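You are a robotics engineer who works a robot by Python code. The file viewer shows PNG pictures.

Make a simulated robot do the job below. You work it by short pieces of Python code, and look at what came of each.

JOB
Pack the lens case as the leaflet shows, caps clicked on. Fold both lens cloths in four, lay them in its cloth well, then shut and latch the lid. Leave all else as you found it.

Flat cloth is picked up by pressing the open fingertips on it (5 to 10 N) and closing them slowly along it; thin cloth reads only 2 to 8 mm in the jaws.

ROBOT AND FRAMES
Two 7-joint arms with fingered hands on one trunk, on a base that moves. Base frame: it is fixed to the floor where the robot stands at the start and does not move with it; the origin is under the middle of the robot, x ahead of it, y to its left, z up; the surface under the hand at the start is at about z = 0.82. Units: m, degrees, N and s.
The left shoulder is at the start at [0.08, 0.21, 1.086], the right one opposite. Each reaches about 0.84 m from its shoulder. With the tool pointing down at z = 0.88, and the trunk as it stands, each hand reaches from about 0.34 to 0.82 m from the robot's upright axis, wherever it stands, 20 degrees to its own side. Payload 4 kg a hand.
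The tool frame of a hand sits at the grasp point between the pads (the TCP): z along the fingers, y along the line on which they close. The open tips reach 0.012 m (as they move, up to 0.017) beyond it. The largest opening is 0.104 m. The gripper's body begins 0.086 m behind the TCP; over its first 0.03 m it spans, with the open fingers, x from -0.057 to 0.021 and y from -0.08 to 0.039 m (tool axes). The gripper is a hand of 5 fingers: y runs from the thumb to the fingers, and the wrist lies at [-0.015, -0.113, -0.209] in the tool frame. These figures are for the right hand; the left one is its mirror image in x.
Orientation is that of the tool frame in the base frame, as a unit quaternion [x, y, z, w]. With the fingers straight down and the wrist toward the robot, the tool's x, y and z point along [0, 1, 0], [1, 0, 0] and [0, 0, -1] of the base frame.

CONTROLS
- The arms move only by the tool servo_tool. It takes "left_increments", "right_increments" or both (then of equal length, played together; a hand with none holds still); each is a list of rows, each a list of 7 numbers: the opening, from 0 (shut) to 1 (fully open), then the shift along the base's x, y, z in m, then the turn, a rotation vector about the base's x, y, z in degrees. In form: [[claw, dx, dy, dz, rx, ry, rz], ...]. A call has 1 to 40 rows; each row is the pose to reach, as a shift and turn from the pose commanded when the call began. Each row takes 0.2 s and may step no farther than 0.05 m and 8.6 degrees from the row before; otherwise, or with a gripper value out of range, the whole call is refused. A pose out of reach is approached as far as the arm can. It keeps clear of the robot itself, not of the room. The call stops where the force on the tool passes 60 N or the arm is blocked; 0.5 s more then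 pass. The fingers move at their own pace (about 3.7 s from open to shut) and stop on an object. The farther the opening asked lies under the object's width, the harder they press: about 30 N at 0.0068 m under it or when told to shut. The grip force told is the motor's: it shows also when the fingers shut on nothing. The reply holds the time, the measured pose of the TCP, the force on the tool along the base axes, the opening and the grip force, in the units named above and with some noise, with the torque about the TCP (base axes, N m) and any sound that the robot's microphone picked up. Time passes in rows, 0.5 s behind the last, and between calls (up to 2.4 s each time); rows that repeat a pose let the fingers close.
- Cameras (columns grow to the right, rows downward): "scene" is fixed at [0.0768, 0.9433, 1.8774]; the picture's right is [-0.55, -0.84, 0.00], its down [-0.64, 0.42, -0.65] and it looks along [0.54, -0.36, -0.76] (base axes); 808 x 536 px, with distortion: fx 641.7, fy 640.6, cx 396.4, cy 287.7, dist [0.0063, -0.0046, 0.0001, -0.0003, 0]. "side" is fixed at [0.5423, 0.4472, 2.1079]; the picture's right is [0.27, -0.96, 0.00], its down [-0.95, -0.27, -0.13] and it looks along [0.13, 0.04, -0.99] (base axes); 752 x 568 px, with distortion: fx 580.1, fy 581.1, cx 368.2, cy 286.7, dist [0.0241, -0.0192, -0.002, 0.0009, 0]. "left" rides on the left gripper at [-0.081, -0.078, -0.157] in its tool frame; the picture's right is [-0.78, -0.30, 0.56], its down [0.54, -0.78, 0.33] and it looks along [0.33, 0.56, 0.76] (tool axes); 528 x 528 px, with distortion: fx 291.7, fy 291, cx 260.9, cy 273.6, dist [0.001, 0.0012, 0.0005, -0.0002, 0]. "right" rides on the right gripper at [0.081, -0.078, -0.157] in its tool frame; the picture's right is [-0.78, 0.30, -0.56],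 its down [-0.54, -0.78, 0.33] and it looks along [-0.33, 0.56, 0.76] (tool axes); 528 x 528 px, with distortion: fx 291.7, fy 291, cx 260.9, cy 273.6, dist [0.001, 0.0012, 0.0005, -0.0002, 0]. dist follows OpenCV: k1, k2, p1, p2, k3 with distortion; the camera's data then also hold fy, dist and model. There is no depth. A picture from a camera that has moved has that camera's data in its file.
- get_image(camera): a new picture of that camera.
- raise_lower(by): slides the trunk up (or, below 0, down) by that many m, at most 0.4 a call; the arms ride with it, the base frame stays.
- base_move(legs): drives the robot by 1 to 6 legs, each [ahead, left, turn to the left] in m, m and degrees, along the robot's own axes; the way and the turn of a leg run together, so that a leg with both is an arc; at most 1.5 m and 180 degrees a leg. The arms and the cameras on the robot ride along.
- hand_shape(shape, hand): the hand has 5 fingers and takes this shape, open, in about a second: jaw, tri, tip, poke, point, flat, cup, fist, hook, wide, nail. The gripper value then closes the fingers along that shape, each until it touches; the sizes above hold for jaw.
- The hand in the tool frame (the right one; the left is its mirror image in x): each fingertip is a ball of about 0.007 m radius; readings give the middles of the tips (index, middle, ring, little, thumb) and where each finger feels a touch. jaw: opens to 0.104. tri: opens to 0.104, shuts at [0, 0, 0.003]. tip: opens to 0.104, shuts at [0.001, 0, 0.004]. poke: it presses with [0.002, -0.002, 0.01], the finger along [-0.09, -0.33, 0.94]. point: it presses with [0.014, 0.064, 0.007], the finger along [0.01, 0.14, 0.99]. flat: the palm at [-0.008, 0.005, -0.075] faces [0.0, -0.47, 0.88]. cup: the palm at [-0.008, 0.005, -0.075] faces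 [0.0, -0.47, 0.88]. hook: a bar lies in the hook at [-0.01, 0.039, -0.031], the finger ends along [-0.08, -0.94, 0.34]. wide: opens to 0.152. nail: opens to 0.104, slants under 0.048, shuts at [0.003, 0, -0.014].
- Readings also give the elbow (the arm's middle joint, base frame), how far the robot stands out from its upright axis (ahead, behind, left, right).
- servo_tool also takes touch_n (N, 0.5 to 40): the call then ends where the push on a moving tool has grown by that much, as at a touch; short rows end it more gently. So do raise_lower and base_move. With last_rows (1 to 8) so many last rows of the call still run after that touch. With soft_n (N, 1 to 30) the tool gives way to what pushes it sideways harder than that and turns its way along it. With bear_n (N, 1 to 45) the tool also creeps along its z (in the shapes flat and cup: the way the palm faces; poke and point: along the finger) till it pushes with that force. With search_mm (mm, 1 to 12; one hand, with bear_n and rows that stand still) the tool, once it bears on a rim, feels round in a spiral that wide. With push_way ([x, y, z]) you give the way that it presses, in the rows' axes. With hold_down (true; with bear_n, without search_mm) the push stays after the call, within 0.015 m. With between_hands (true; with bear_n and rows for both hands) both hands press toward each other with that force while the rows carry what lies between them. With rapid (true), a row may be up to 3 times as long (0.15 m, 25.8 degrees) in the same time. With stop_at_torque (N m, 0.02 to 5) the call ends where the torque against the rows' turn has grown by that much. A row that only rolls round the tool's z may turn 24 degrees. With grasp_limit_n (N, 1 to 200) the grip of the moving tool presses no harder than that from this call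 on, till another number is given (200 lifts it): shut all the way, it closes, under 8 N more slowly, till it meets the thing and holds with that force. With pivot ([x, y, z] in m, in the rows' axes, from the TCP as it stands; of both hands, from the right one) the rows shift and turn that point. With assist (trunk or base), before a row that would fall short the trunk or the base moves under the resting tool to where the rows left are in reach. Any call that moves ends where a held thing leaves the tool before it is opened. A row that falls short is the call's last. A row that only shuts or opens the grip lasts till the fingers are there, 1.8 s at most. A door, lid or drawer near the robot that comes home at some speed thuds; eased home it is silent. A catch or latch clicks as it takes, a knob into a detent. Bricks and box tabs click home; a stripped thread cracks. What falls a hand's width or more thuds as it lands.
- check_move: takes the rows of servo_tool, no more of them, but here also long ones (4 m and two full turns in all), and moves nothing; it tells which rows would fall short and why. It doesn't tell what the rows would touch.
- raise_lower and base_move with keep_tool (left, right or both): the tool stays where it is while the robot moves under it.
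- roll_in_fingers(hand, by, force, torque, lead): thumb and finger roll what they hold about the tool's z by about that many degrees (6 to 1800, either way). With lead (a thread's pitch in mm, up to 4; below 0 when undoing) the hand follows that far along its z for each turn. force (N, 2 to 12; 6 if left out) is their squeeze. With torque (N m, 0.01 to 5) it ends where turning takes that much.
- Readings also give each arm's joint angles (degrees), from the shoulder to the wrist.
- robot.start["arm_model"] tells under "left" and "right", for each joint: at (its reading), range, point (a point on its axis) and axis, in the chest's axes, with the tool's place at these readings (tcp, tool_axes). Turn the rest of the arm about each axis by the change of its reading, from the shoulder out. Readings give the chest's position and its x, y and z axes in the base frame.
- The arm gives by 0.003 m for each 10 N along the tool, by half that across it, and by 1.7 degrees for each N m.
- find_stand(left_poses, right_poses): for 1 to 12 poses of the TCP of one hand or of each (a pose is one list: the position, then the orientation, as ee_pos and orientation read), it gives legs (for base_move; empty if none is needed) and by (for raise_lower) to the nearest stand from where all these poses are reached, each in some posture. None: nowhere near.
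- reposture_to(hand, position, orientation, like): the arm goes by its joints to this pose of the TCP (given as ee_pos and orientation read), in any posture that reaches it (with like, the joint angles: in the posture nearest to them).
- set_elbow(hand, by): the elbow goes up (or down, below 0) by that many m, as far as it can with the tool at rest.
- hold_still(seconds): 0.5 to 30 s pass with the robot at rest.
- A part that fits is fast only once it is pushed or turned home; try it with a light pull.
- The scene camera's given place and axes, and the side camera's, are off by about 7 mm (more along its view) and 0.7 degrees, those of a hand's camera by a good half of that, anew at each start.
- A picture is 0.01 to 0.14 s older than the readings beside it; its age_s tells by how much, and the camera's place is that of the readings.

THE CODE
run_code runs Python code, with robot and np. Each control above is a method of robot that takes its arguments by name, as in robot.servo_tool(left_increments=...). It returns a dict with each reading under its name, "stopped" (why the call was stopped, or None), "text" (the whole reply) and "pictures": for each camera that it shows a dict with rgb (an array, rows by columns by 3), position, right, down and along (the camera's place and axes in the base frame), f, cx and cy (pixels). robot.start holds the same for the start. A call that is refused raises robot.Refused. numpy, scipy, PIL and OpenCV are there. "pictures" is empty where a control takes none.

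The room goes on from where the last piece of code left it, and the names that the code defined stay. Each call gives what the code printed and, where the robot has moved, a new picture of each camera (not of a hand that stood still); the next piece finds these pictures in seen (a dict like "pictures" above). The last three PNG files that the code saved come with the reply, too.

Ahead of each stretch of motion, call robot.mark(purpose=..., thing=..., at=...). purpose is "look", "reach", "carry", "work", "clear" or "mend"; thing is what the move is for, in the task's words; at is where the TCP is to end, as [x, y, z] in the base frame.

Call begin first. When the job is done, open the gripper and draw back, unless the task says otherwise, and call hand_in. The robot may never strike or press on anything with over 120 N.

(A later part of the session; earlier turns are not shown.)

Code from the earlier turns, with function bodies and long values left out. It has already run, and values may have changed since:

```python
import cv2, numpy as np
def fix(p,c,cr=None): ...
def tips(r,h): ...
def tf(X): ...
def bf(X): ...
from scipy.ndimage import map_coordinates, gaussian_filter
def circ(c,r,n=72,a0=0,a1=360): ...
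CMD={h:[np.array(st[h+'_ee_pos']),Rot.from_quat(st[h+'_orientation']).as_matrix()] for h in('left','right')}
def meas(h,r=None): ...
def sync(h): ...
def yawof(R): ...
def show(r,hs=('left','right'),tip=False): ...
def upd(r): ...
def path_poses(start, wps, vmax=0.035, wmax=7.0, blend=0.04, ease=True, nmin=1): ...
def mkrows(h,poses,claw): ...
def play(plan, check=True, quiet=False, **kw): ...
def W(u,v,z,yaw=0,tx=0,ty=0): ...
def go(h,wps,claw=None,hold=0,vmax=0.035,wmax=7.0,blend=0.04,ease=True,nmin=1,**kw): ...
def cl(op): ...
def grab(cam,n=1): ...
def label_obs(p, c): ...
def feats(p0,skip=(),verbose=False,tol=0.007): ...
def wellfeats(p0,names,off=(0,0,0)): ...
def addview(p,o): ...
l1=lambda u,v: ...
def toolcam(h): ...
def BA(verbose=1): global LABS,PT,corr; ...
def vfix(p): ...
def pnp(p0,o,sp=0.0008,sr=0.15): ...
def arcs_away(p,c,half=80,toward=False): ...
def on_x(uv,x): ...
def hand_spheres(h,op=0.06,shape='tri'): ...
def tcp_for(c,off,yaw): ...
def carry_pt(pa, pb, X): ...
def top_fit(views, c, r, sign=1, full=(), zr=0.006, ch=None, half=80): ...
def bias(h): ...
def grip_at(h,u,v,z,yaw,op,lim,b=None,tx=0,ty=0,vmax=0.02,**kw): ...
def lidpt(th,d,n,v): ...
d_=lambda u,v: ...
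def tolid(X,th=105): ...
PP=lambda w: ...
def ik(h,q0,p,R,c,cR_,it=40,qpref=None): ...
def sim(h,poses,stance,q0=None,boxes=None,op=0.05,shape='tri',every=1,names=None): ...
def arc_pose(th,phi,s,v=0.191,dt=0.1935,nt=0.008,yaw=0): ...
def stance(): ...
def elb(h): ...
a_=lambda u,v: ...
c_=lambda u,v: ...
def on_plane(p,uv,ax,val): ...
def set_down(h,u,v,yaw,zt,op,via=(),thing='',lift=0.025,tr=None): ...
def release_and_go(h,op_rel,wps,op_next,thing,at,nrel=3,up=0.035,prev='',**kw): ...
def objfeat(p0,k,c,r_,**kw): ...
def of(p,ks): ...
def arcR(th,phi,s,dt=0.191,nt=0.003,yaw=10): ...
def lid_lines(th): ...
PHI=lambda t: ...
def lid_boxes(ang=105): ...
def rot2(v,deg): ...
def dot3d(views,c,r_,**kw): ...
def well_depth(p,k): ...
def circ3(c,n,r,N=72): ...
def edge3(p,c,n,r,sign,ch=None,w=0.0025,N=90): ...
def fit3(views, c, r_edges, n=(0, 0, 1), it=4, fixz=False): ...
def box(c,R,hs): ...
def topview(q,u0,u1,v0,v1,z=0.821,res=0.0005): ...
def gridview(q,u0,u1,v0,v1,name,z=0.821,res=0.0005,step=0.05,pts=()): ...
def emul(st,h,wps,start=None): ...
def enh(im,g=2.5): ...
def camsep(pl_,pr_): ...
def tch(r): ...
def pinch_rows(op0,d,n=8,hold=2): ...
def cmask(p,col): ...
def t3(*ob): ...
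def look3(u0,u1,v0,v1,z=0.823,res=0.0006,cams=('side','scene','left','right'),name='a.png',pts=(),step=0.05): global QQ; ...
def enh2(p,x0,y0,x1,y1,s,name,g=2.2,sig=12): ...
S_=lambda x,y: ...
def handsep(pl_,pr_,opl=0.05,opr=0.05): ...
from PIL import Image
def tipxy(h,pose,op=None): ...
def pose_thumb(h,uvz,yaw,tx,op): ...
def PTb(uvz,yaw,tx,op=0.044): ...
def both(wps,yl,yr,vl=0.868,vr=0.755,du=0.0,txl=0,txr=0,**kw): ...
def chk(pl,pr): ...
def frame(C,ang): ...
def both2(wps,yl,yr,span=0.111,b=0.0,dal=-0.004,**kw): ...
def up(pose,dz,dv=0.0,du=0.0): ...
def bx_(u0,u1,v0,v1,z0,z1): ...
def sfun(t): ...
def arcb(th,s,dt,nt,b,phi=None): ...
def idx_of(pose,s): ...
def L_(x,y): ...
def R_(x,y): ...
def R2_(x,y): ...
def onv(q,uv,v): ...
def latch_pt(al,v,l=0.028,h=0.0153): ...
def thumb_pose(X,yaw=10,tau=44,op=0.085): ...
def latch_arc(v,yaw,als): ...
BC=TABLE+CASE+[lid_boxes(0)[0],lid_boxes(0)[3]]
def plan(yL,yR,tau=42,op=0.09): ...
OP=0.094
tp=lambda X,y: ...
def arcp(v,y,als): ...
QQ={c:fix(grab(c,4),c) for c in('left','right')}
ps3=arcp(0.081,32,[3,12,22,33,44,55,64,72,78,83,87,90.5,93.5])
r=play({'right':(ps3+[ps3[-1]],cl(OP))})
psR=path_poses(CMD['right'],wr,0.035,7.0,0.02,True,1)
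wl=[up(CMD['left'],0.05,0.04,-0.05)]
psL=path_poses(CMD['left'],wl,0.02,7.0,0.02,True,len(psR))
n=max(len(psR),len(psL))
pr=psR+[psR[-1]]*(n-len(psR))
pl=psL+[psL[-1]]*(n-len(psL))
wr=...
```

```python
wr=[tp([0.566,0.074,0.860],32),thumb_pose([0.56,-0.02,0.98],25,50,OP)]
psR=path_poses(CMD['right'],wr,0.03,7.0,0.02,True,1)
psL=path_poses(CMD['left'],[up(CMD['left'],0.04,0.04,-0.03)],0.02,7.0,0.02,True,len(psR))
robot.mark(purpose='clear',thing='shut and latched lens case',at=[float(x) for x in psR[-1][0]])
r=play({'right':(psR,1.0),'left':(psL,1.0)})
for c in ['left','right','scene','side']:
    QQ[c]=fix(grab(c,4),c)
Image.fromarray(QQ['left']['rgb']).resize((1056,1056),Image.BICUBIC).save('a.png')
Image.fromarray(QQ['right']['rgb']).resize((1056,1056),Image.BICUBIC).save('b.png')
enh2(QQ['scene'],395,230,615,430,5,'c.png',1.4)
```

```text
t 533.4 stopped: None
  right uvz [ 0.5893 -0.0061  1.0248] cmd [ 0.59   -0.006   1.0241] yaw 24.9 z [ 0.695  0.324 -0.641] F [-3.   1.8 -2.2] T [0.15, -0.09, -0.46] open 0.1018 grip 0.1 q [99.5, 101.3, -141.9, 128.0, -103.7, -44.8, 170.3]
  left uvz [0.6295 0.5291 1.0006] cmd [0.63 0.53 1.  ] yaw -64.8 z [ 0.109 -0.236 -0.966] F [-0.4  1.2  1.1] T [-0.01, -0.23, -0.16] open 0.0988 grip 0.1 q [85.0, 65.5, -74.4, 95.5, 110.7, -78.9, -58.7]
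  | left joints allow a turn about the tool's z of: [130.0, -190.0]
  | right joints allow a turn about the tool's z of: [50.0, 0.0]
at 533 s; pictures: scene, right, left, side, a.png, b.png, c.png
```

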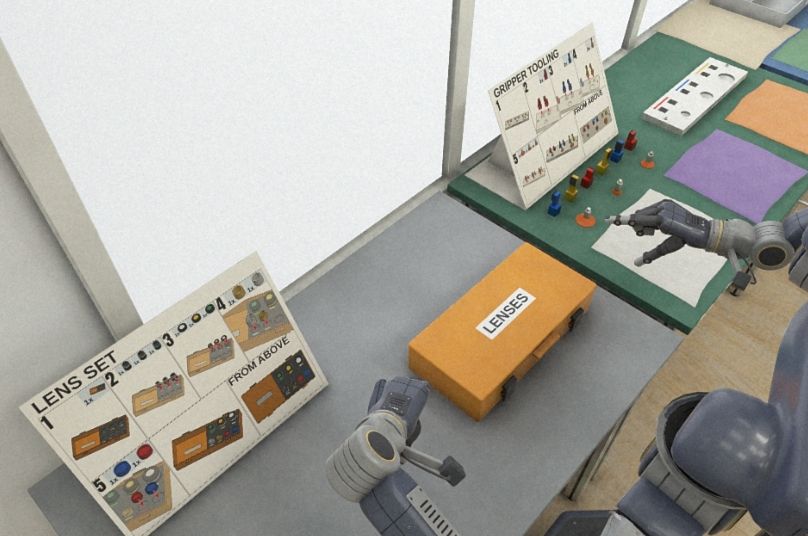

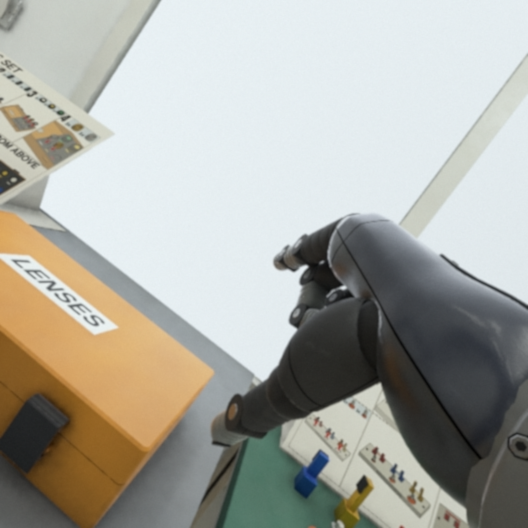

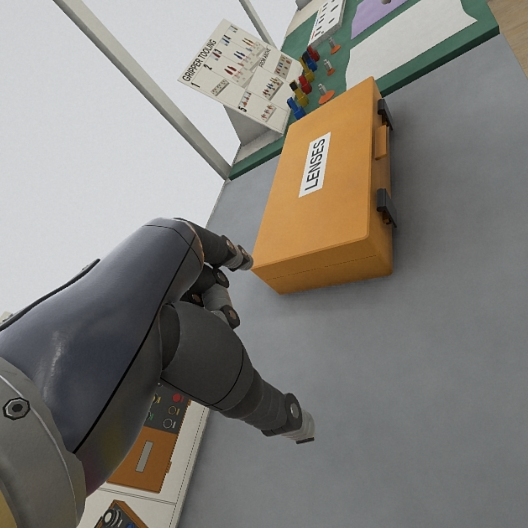

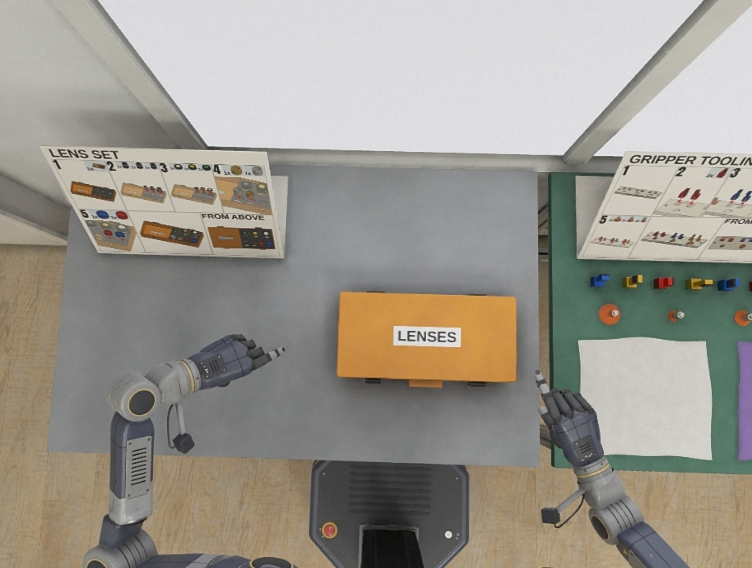

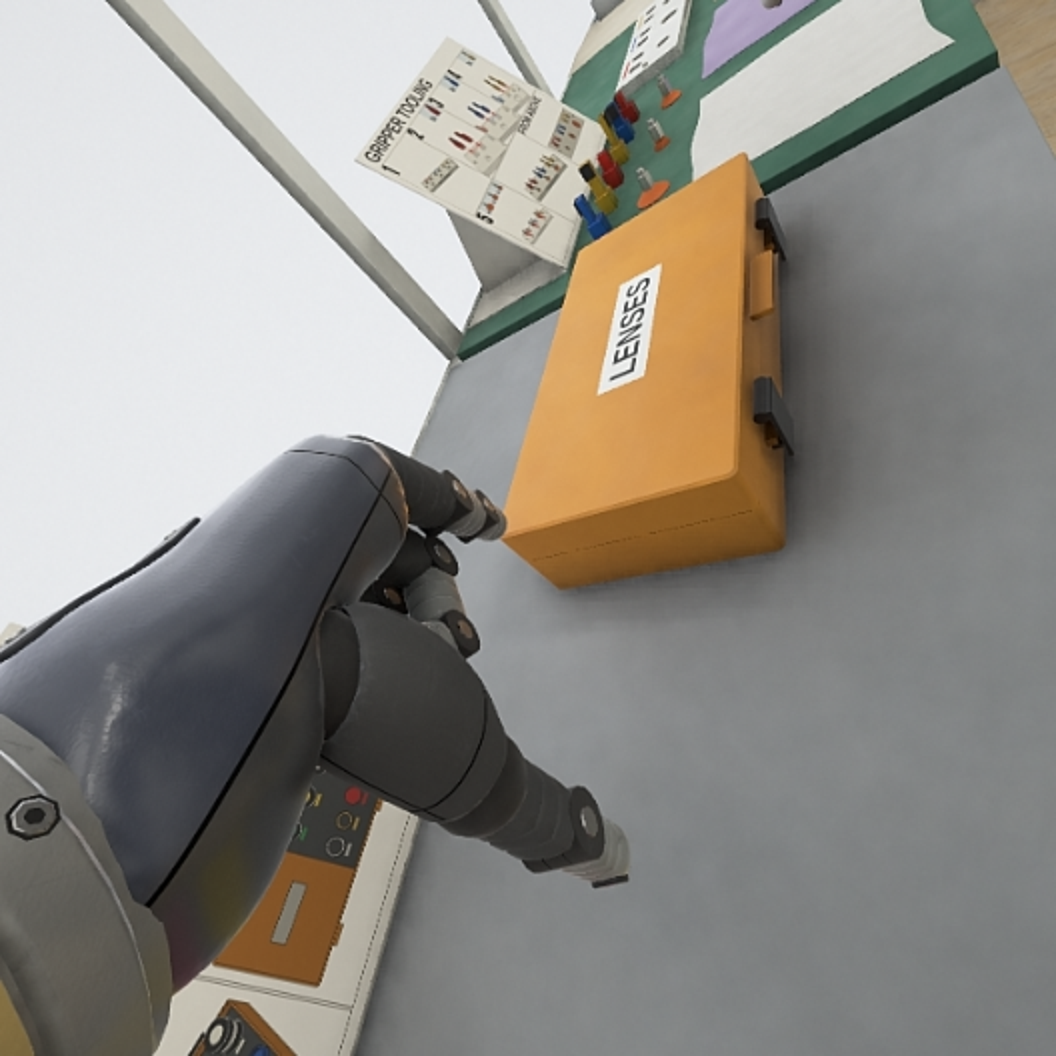

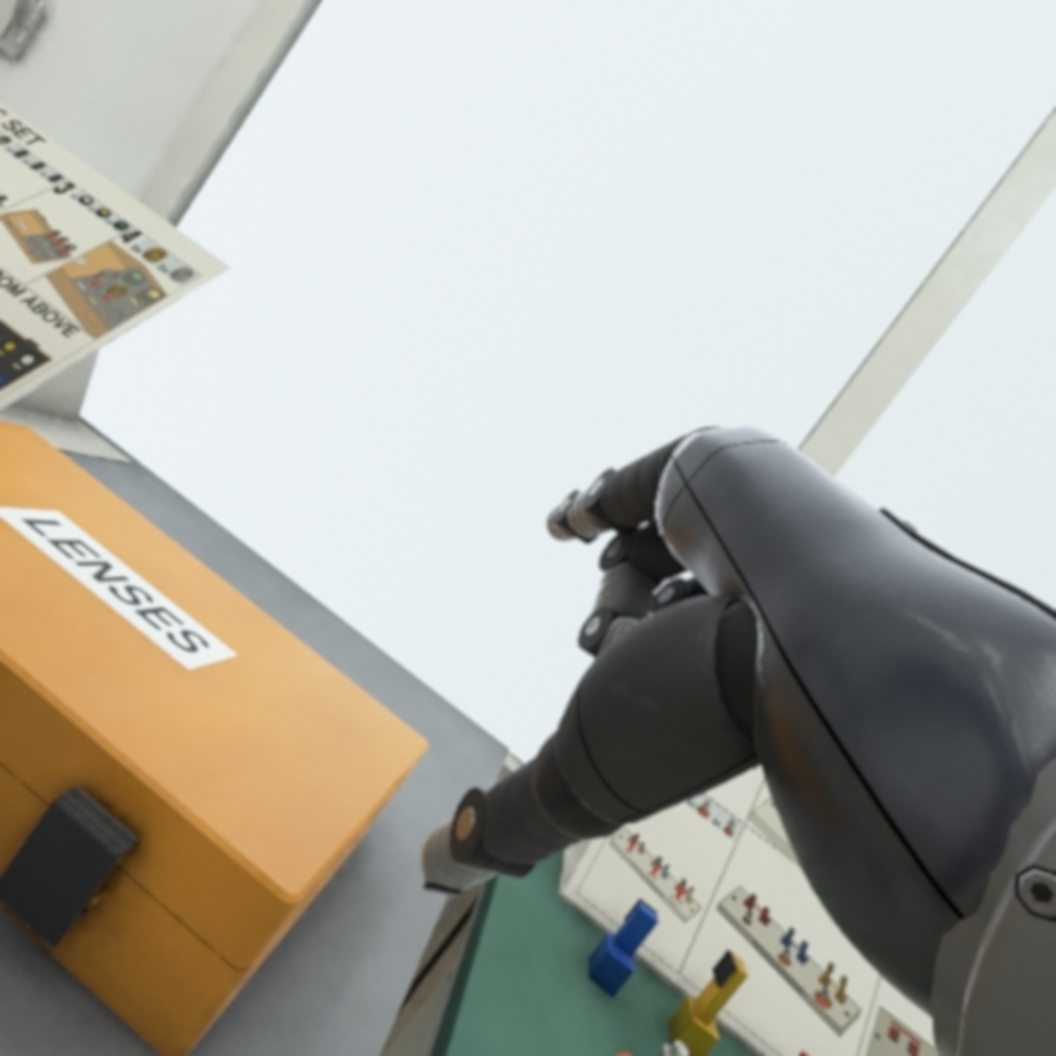

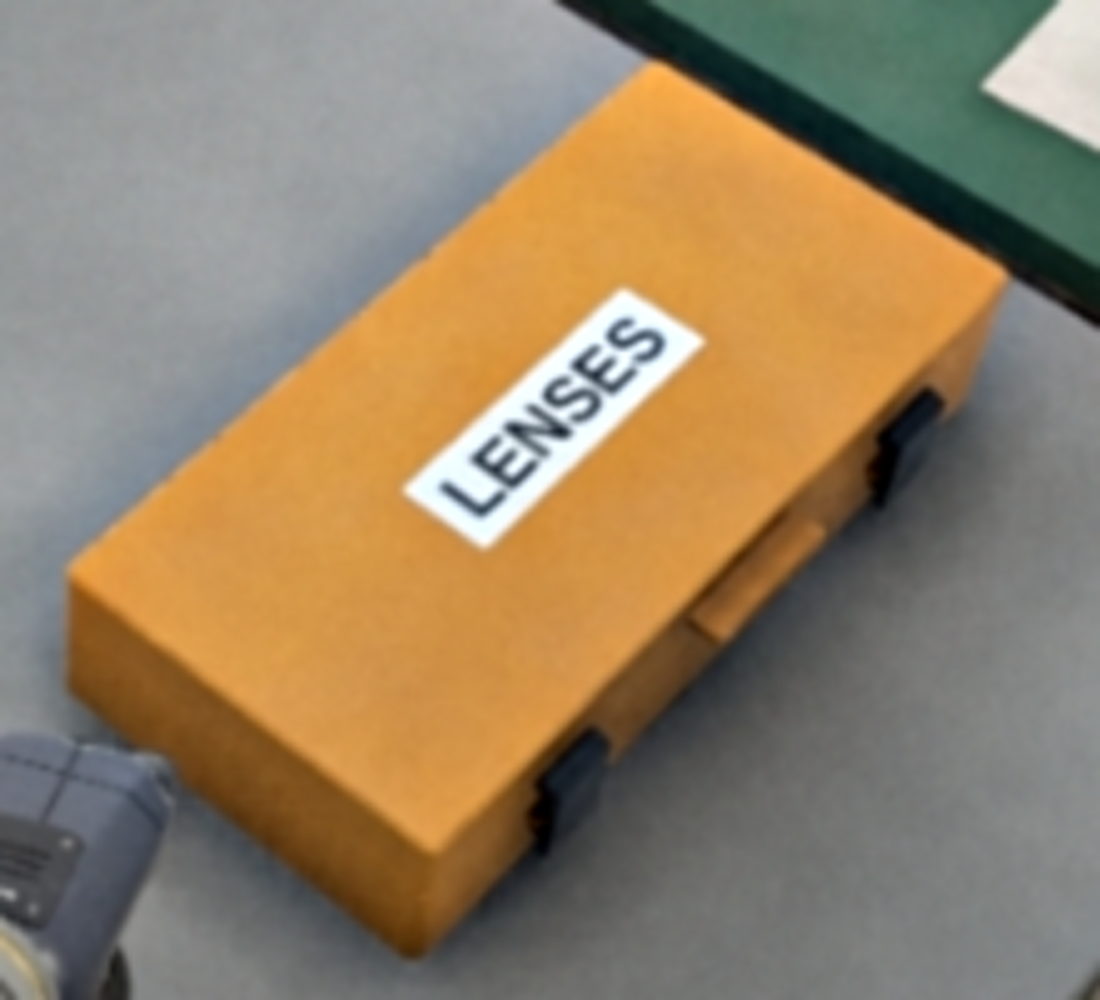

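```python
st=robot.start['pictures']
a=np.vstack([st['side']['rgb'],QQ['side']['rgb']]);b=np.vstack([st['scene']['rgb'],QQ['scene']['rgb']])
Image.fromarray(a).save('a.png');Image.fromarray(b).save('b.png')
d=np.abs(gaussian_filter(st['side']['rgb'].astype(float),(1,1,0))-gaussian_filter(QQ['side']['f32'],(1,1,0))).max(2)
d2=np.abs(gaussian_filter(st['scene']['rgb'].astype(float),(1,1,0))-gaussian_filter(QQ['scene']['f32'],(1,1,0))).max(2)
D=np.zeros((568+536,808),np.uint8);D[:568,:752]=np.clip(d*3,0,255);D[568:,:]=np.clip(d2*3,0,255)
Image.fromarray(D).save('c.png')
```

```text
at 533 s; pictures: a.png, b.png, c.png
```

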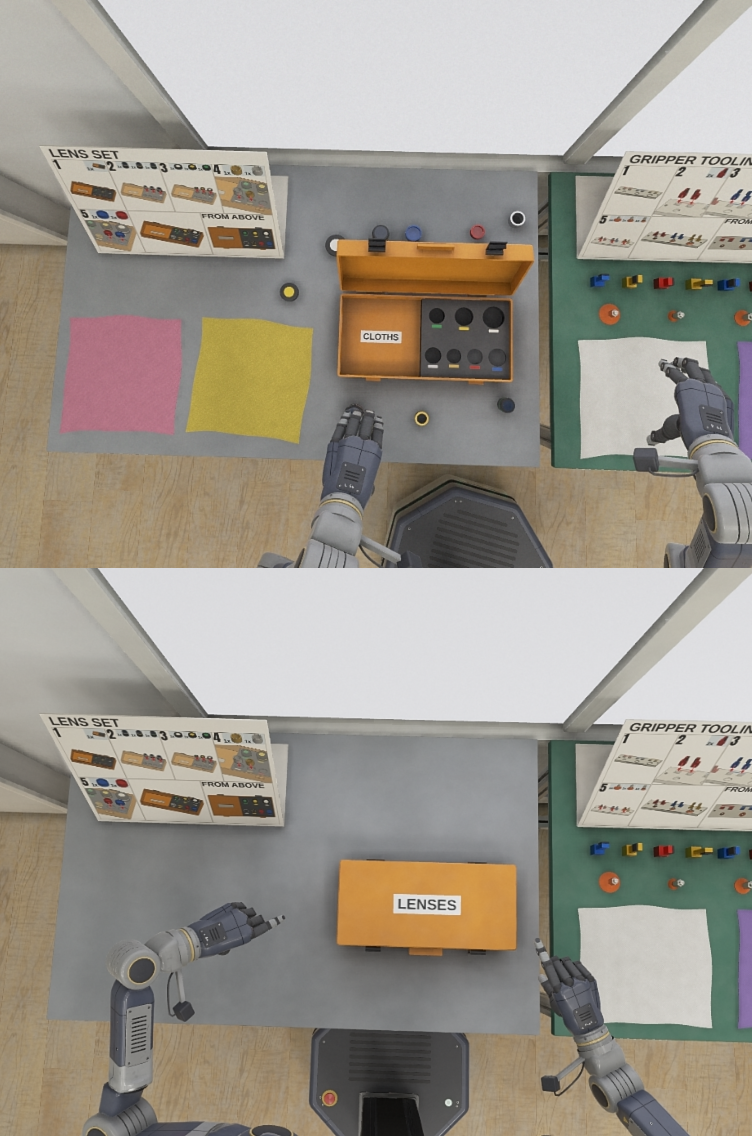

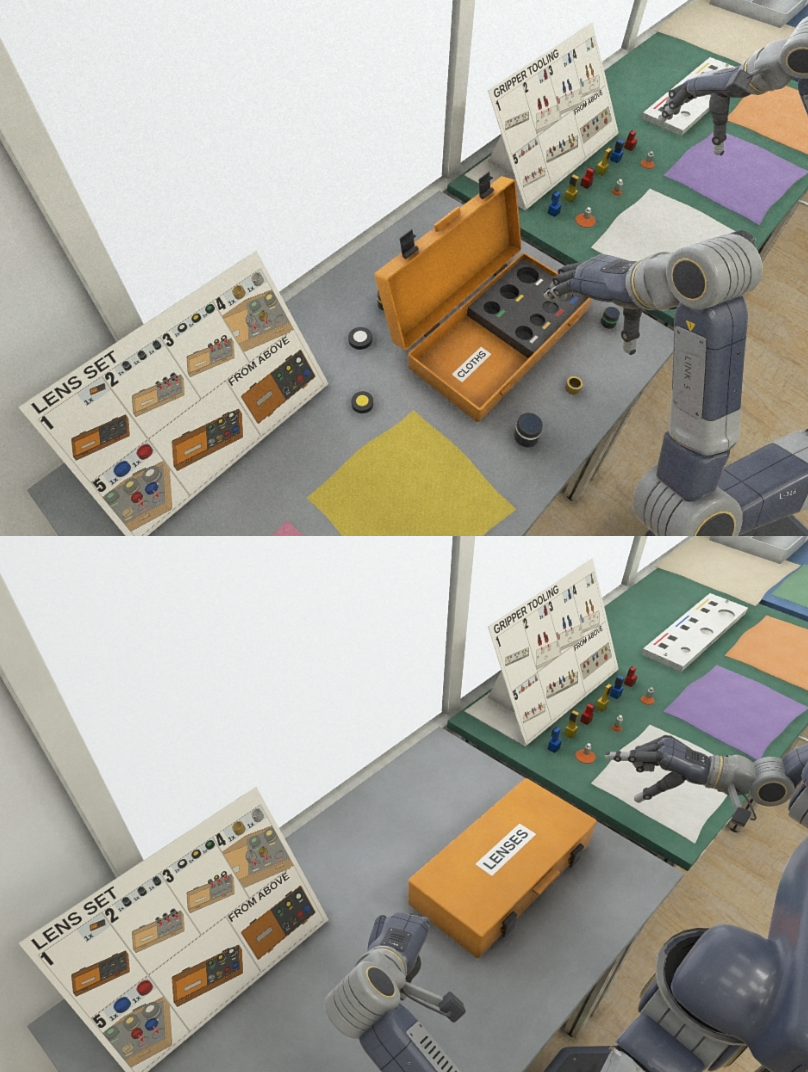

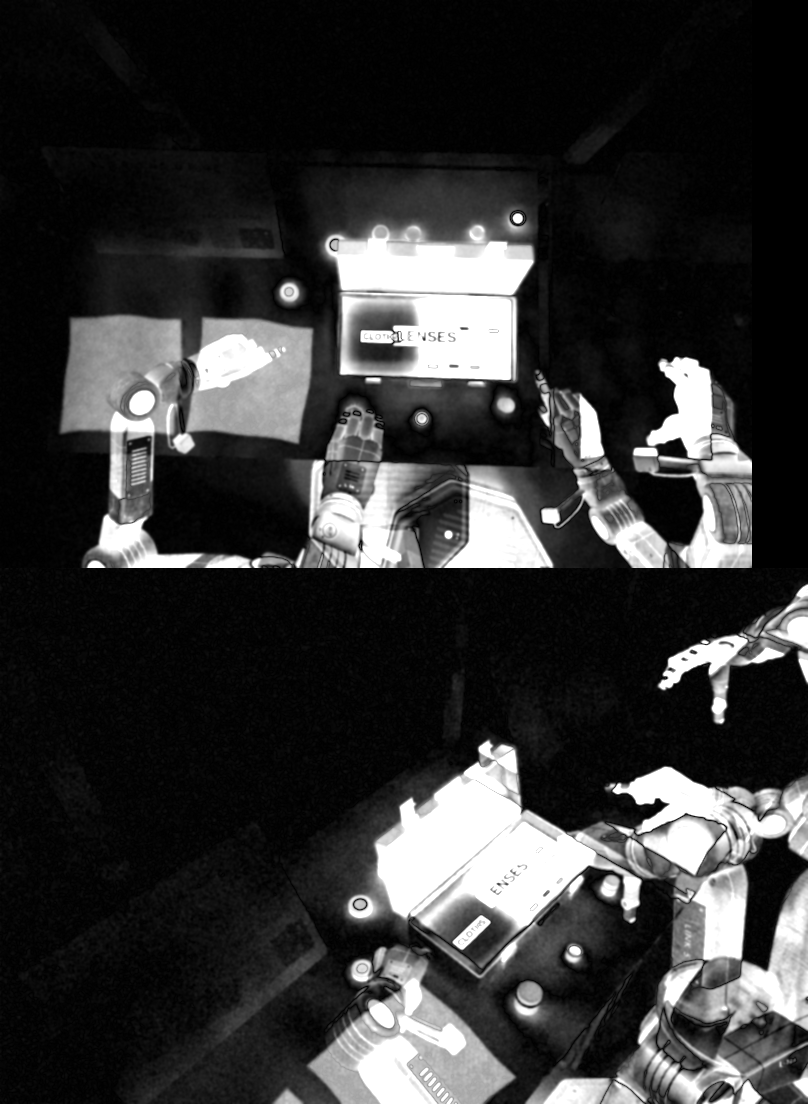

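Request:
hand_in()

```text
Handed in.
```

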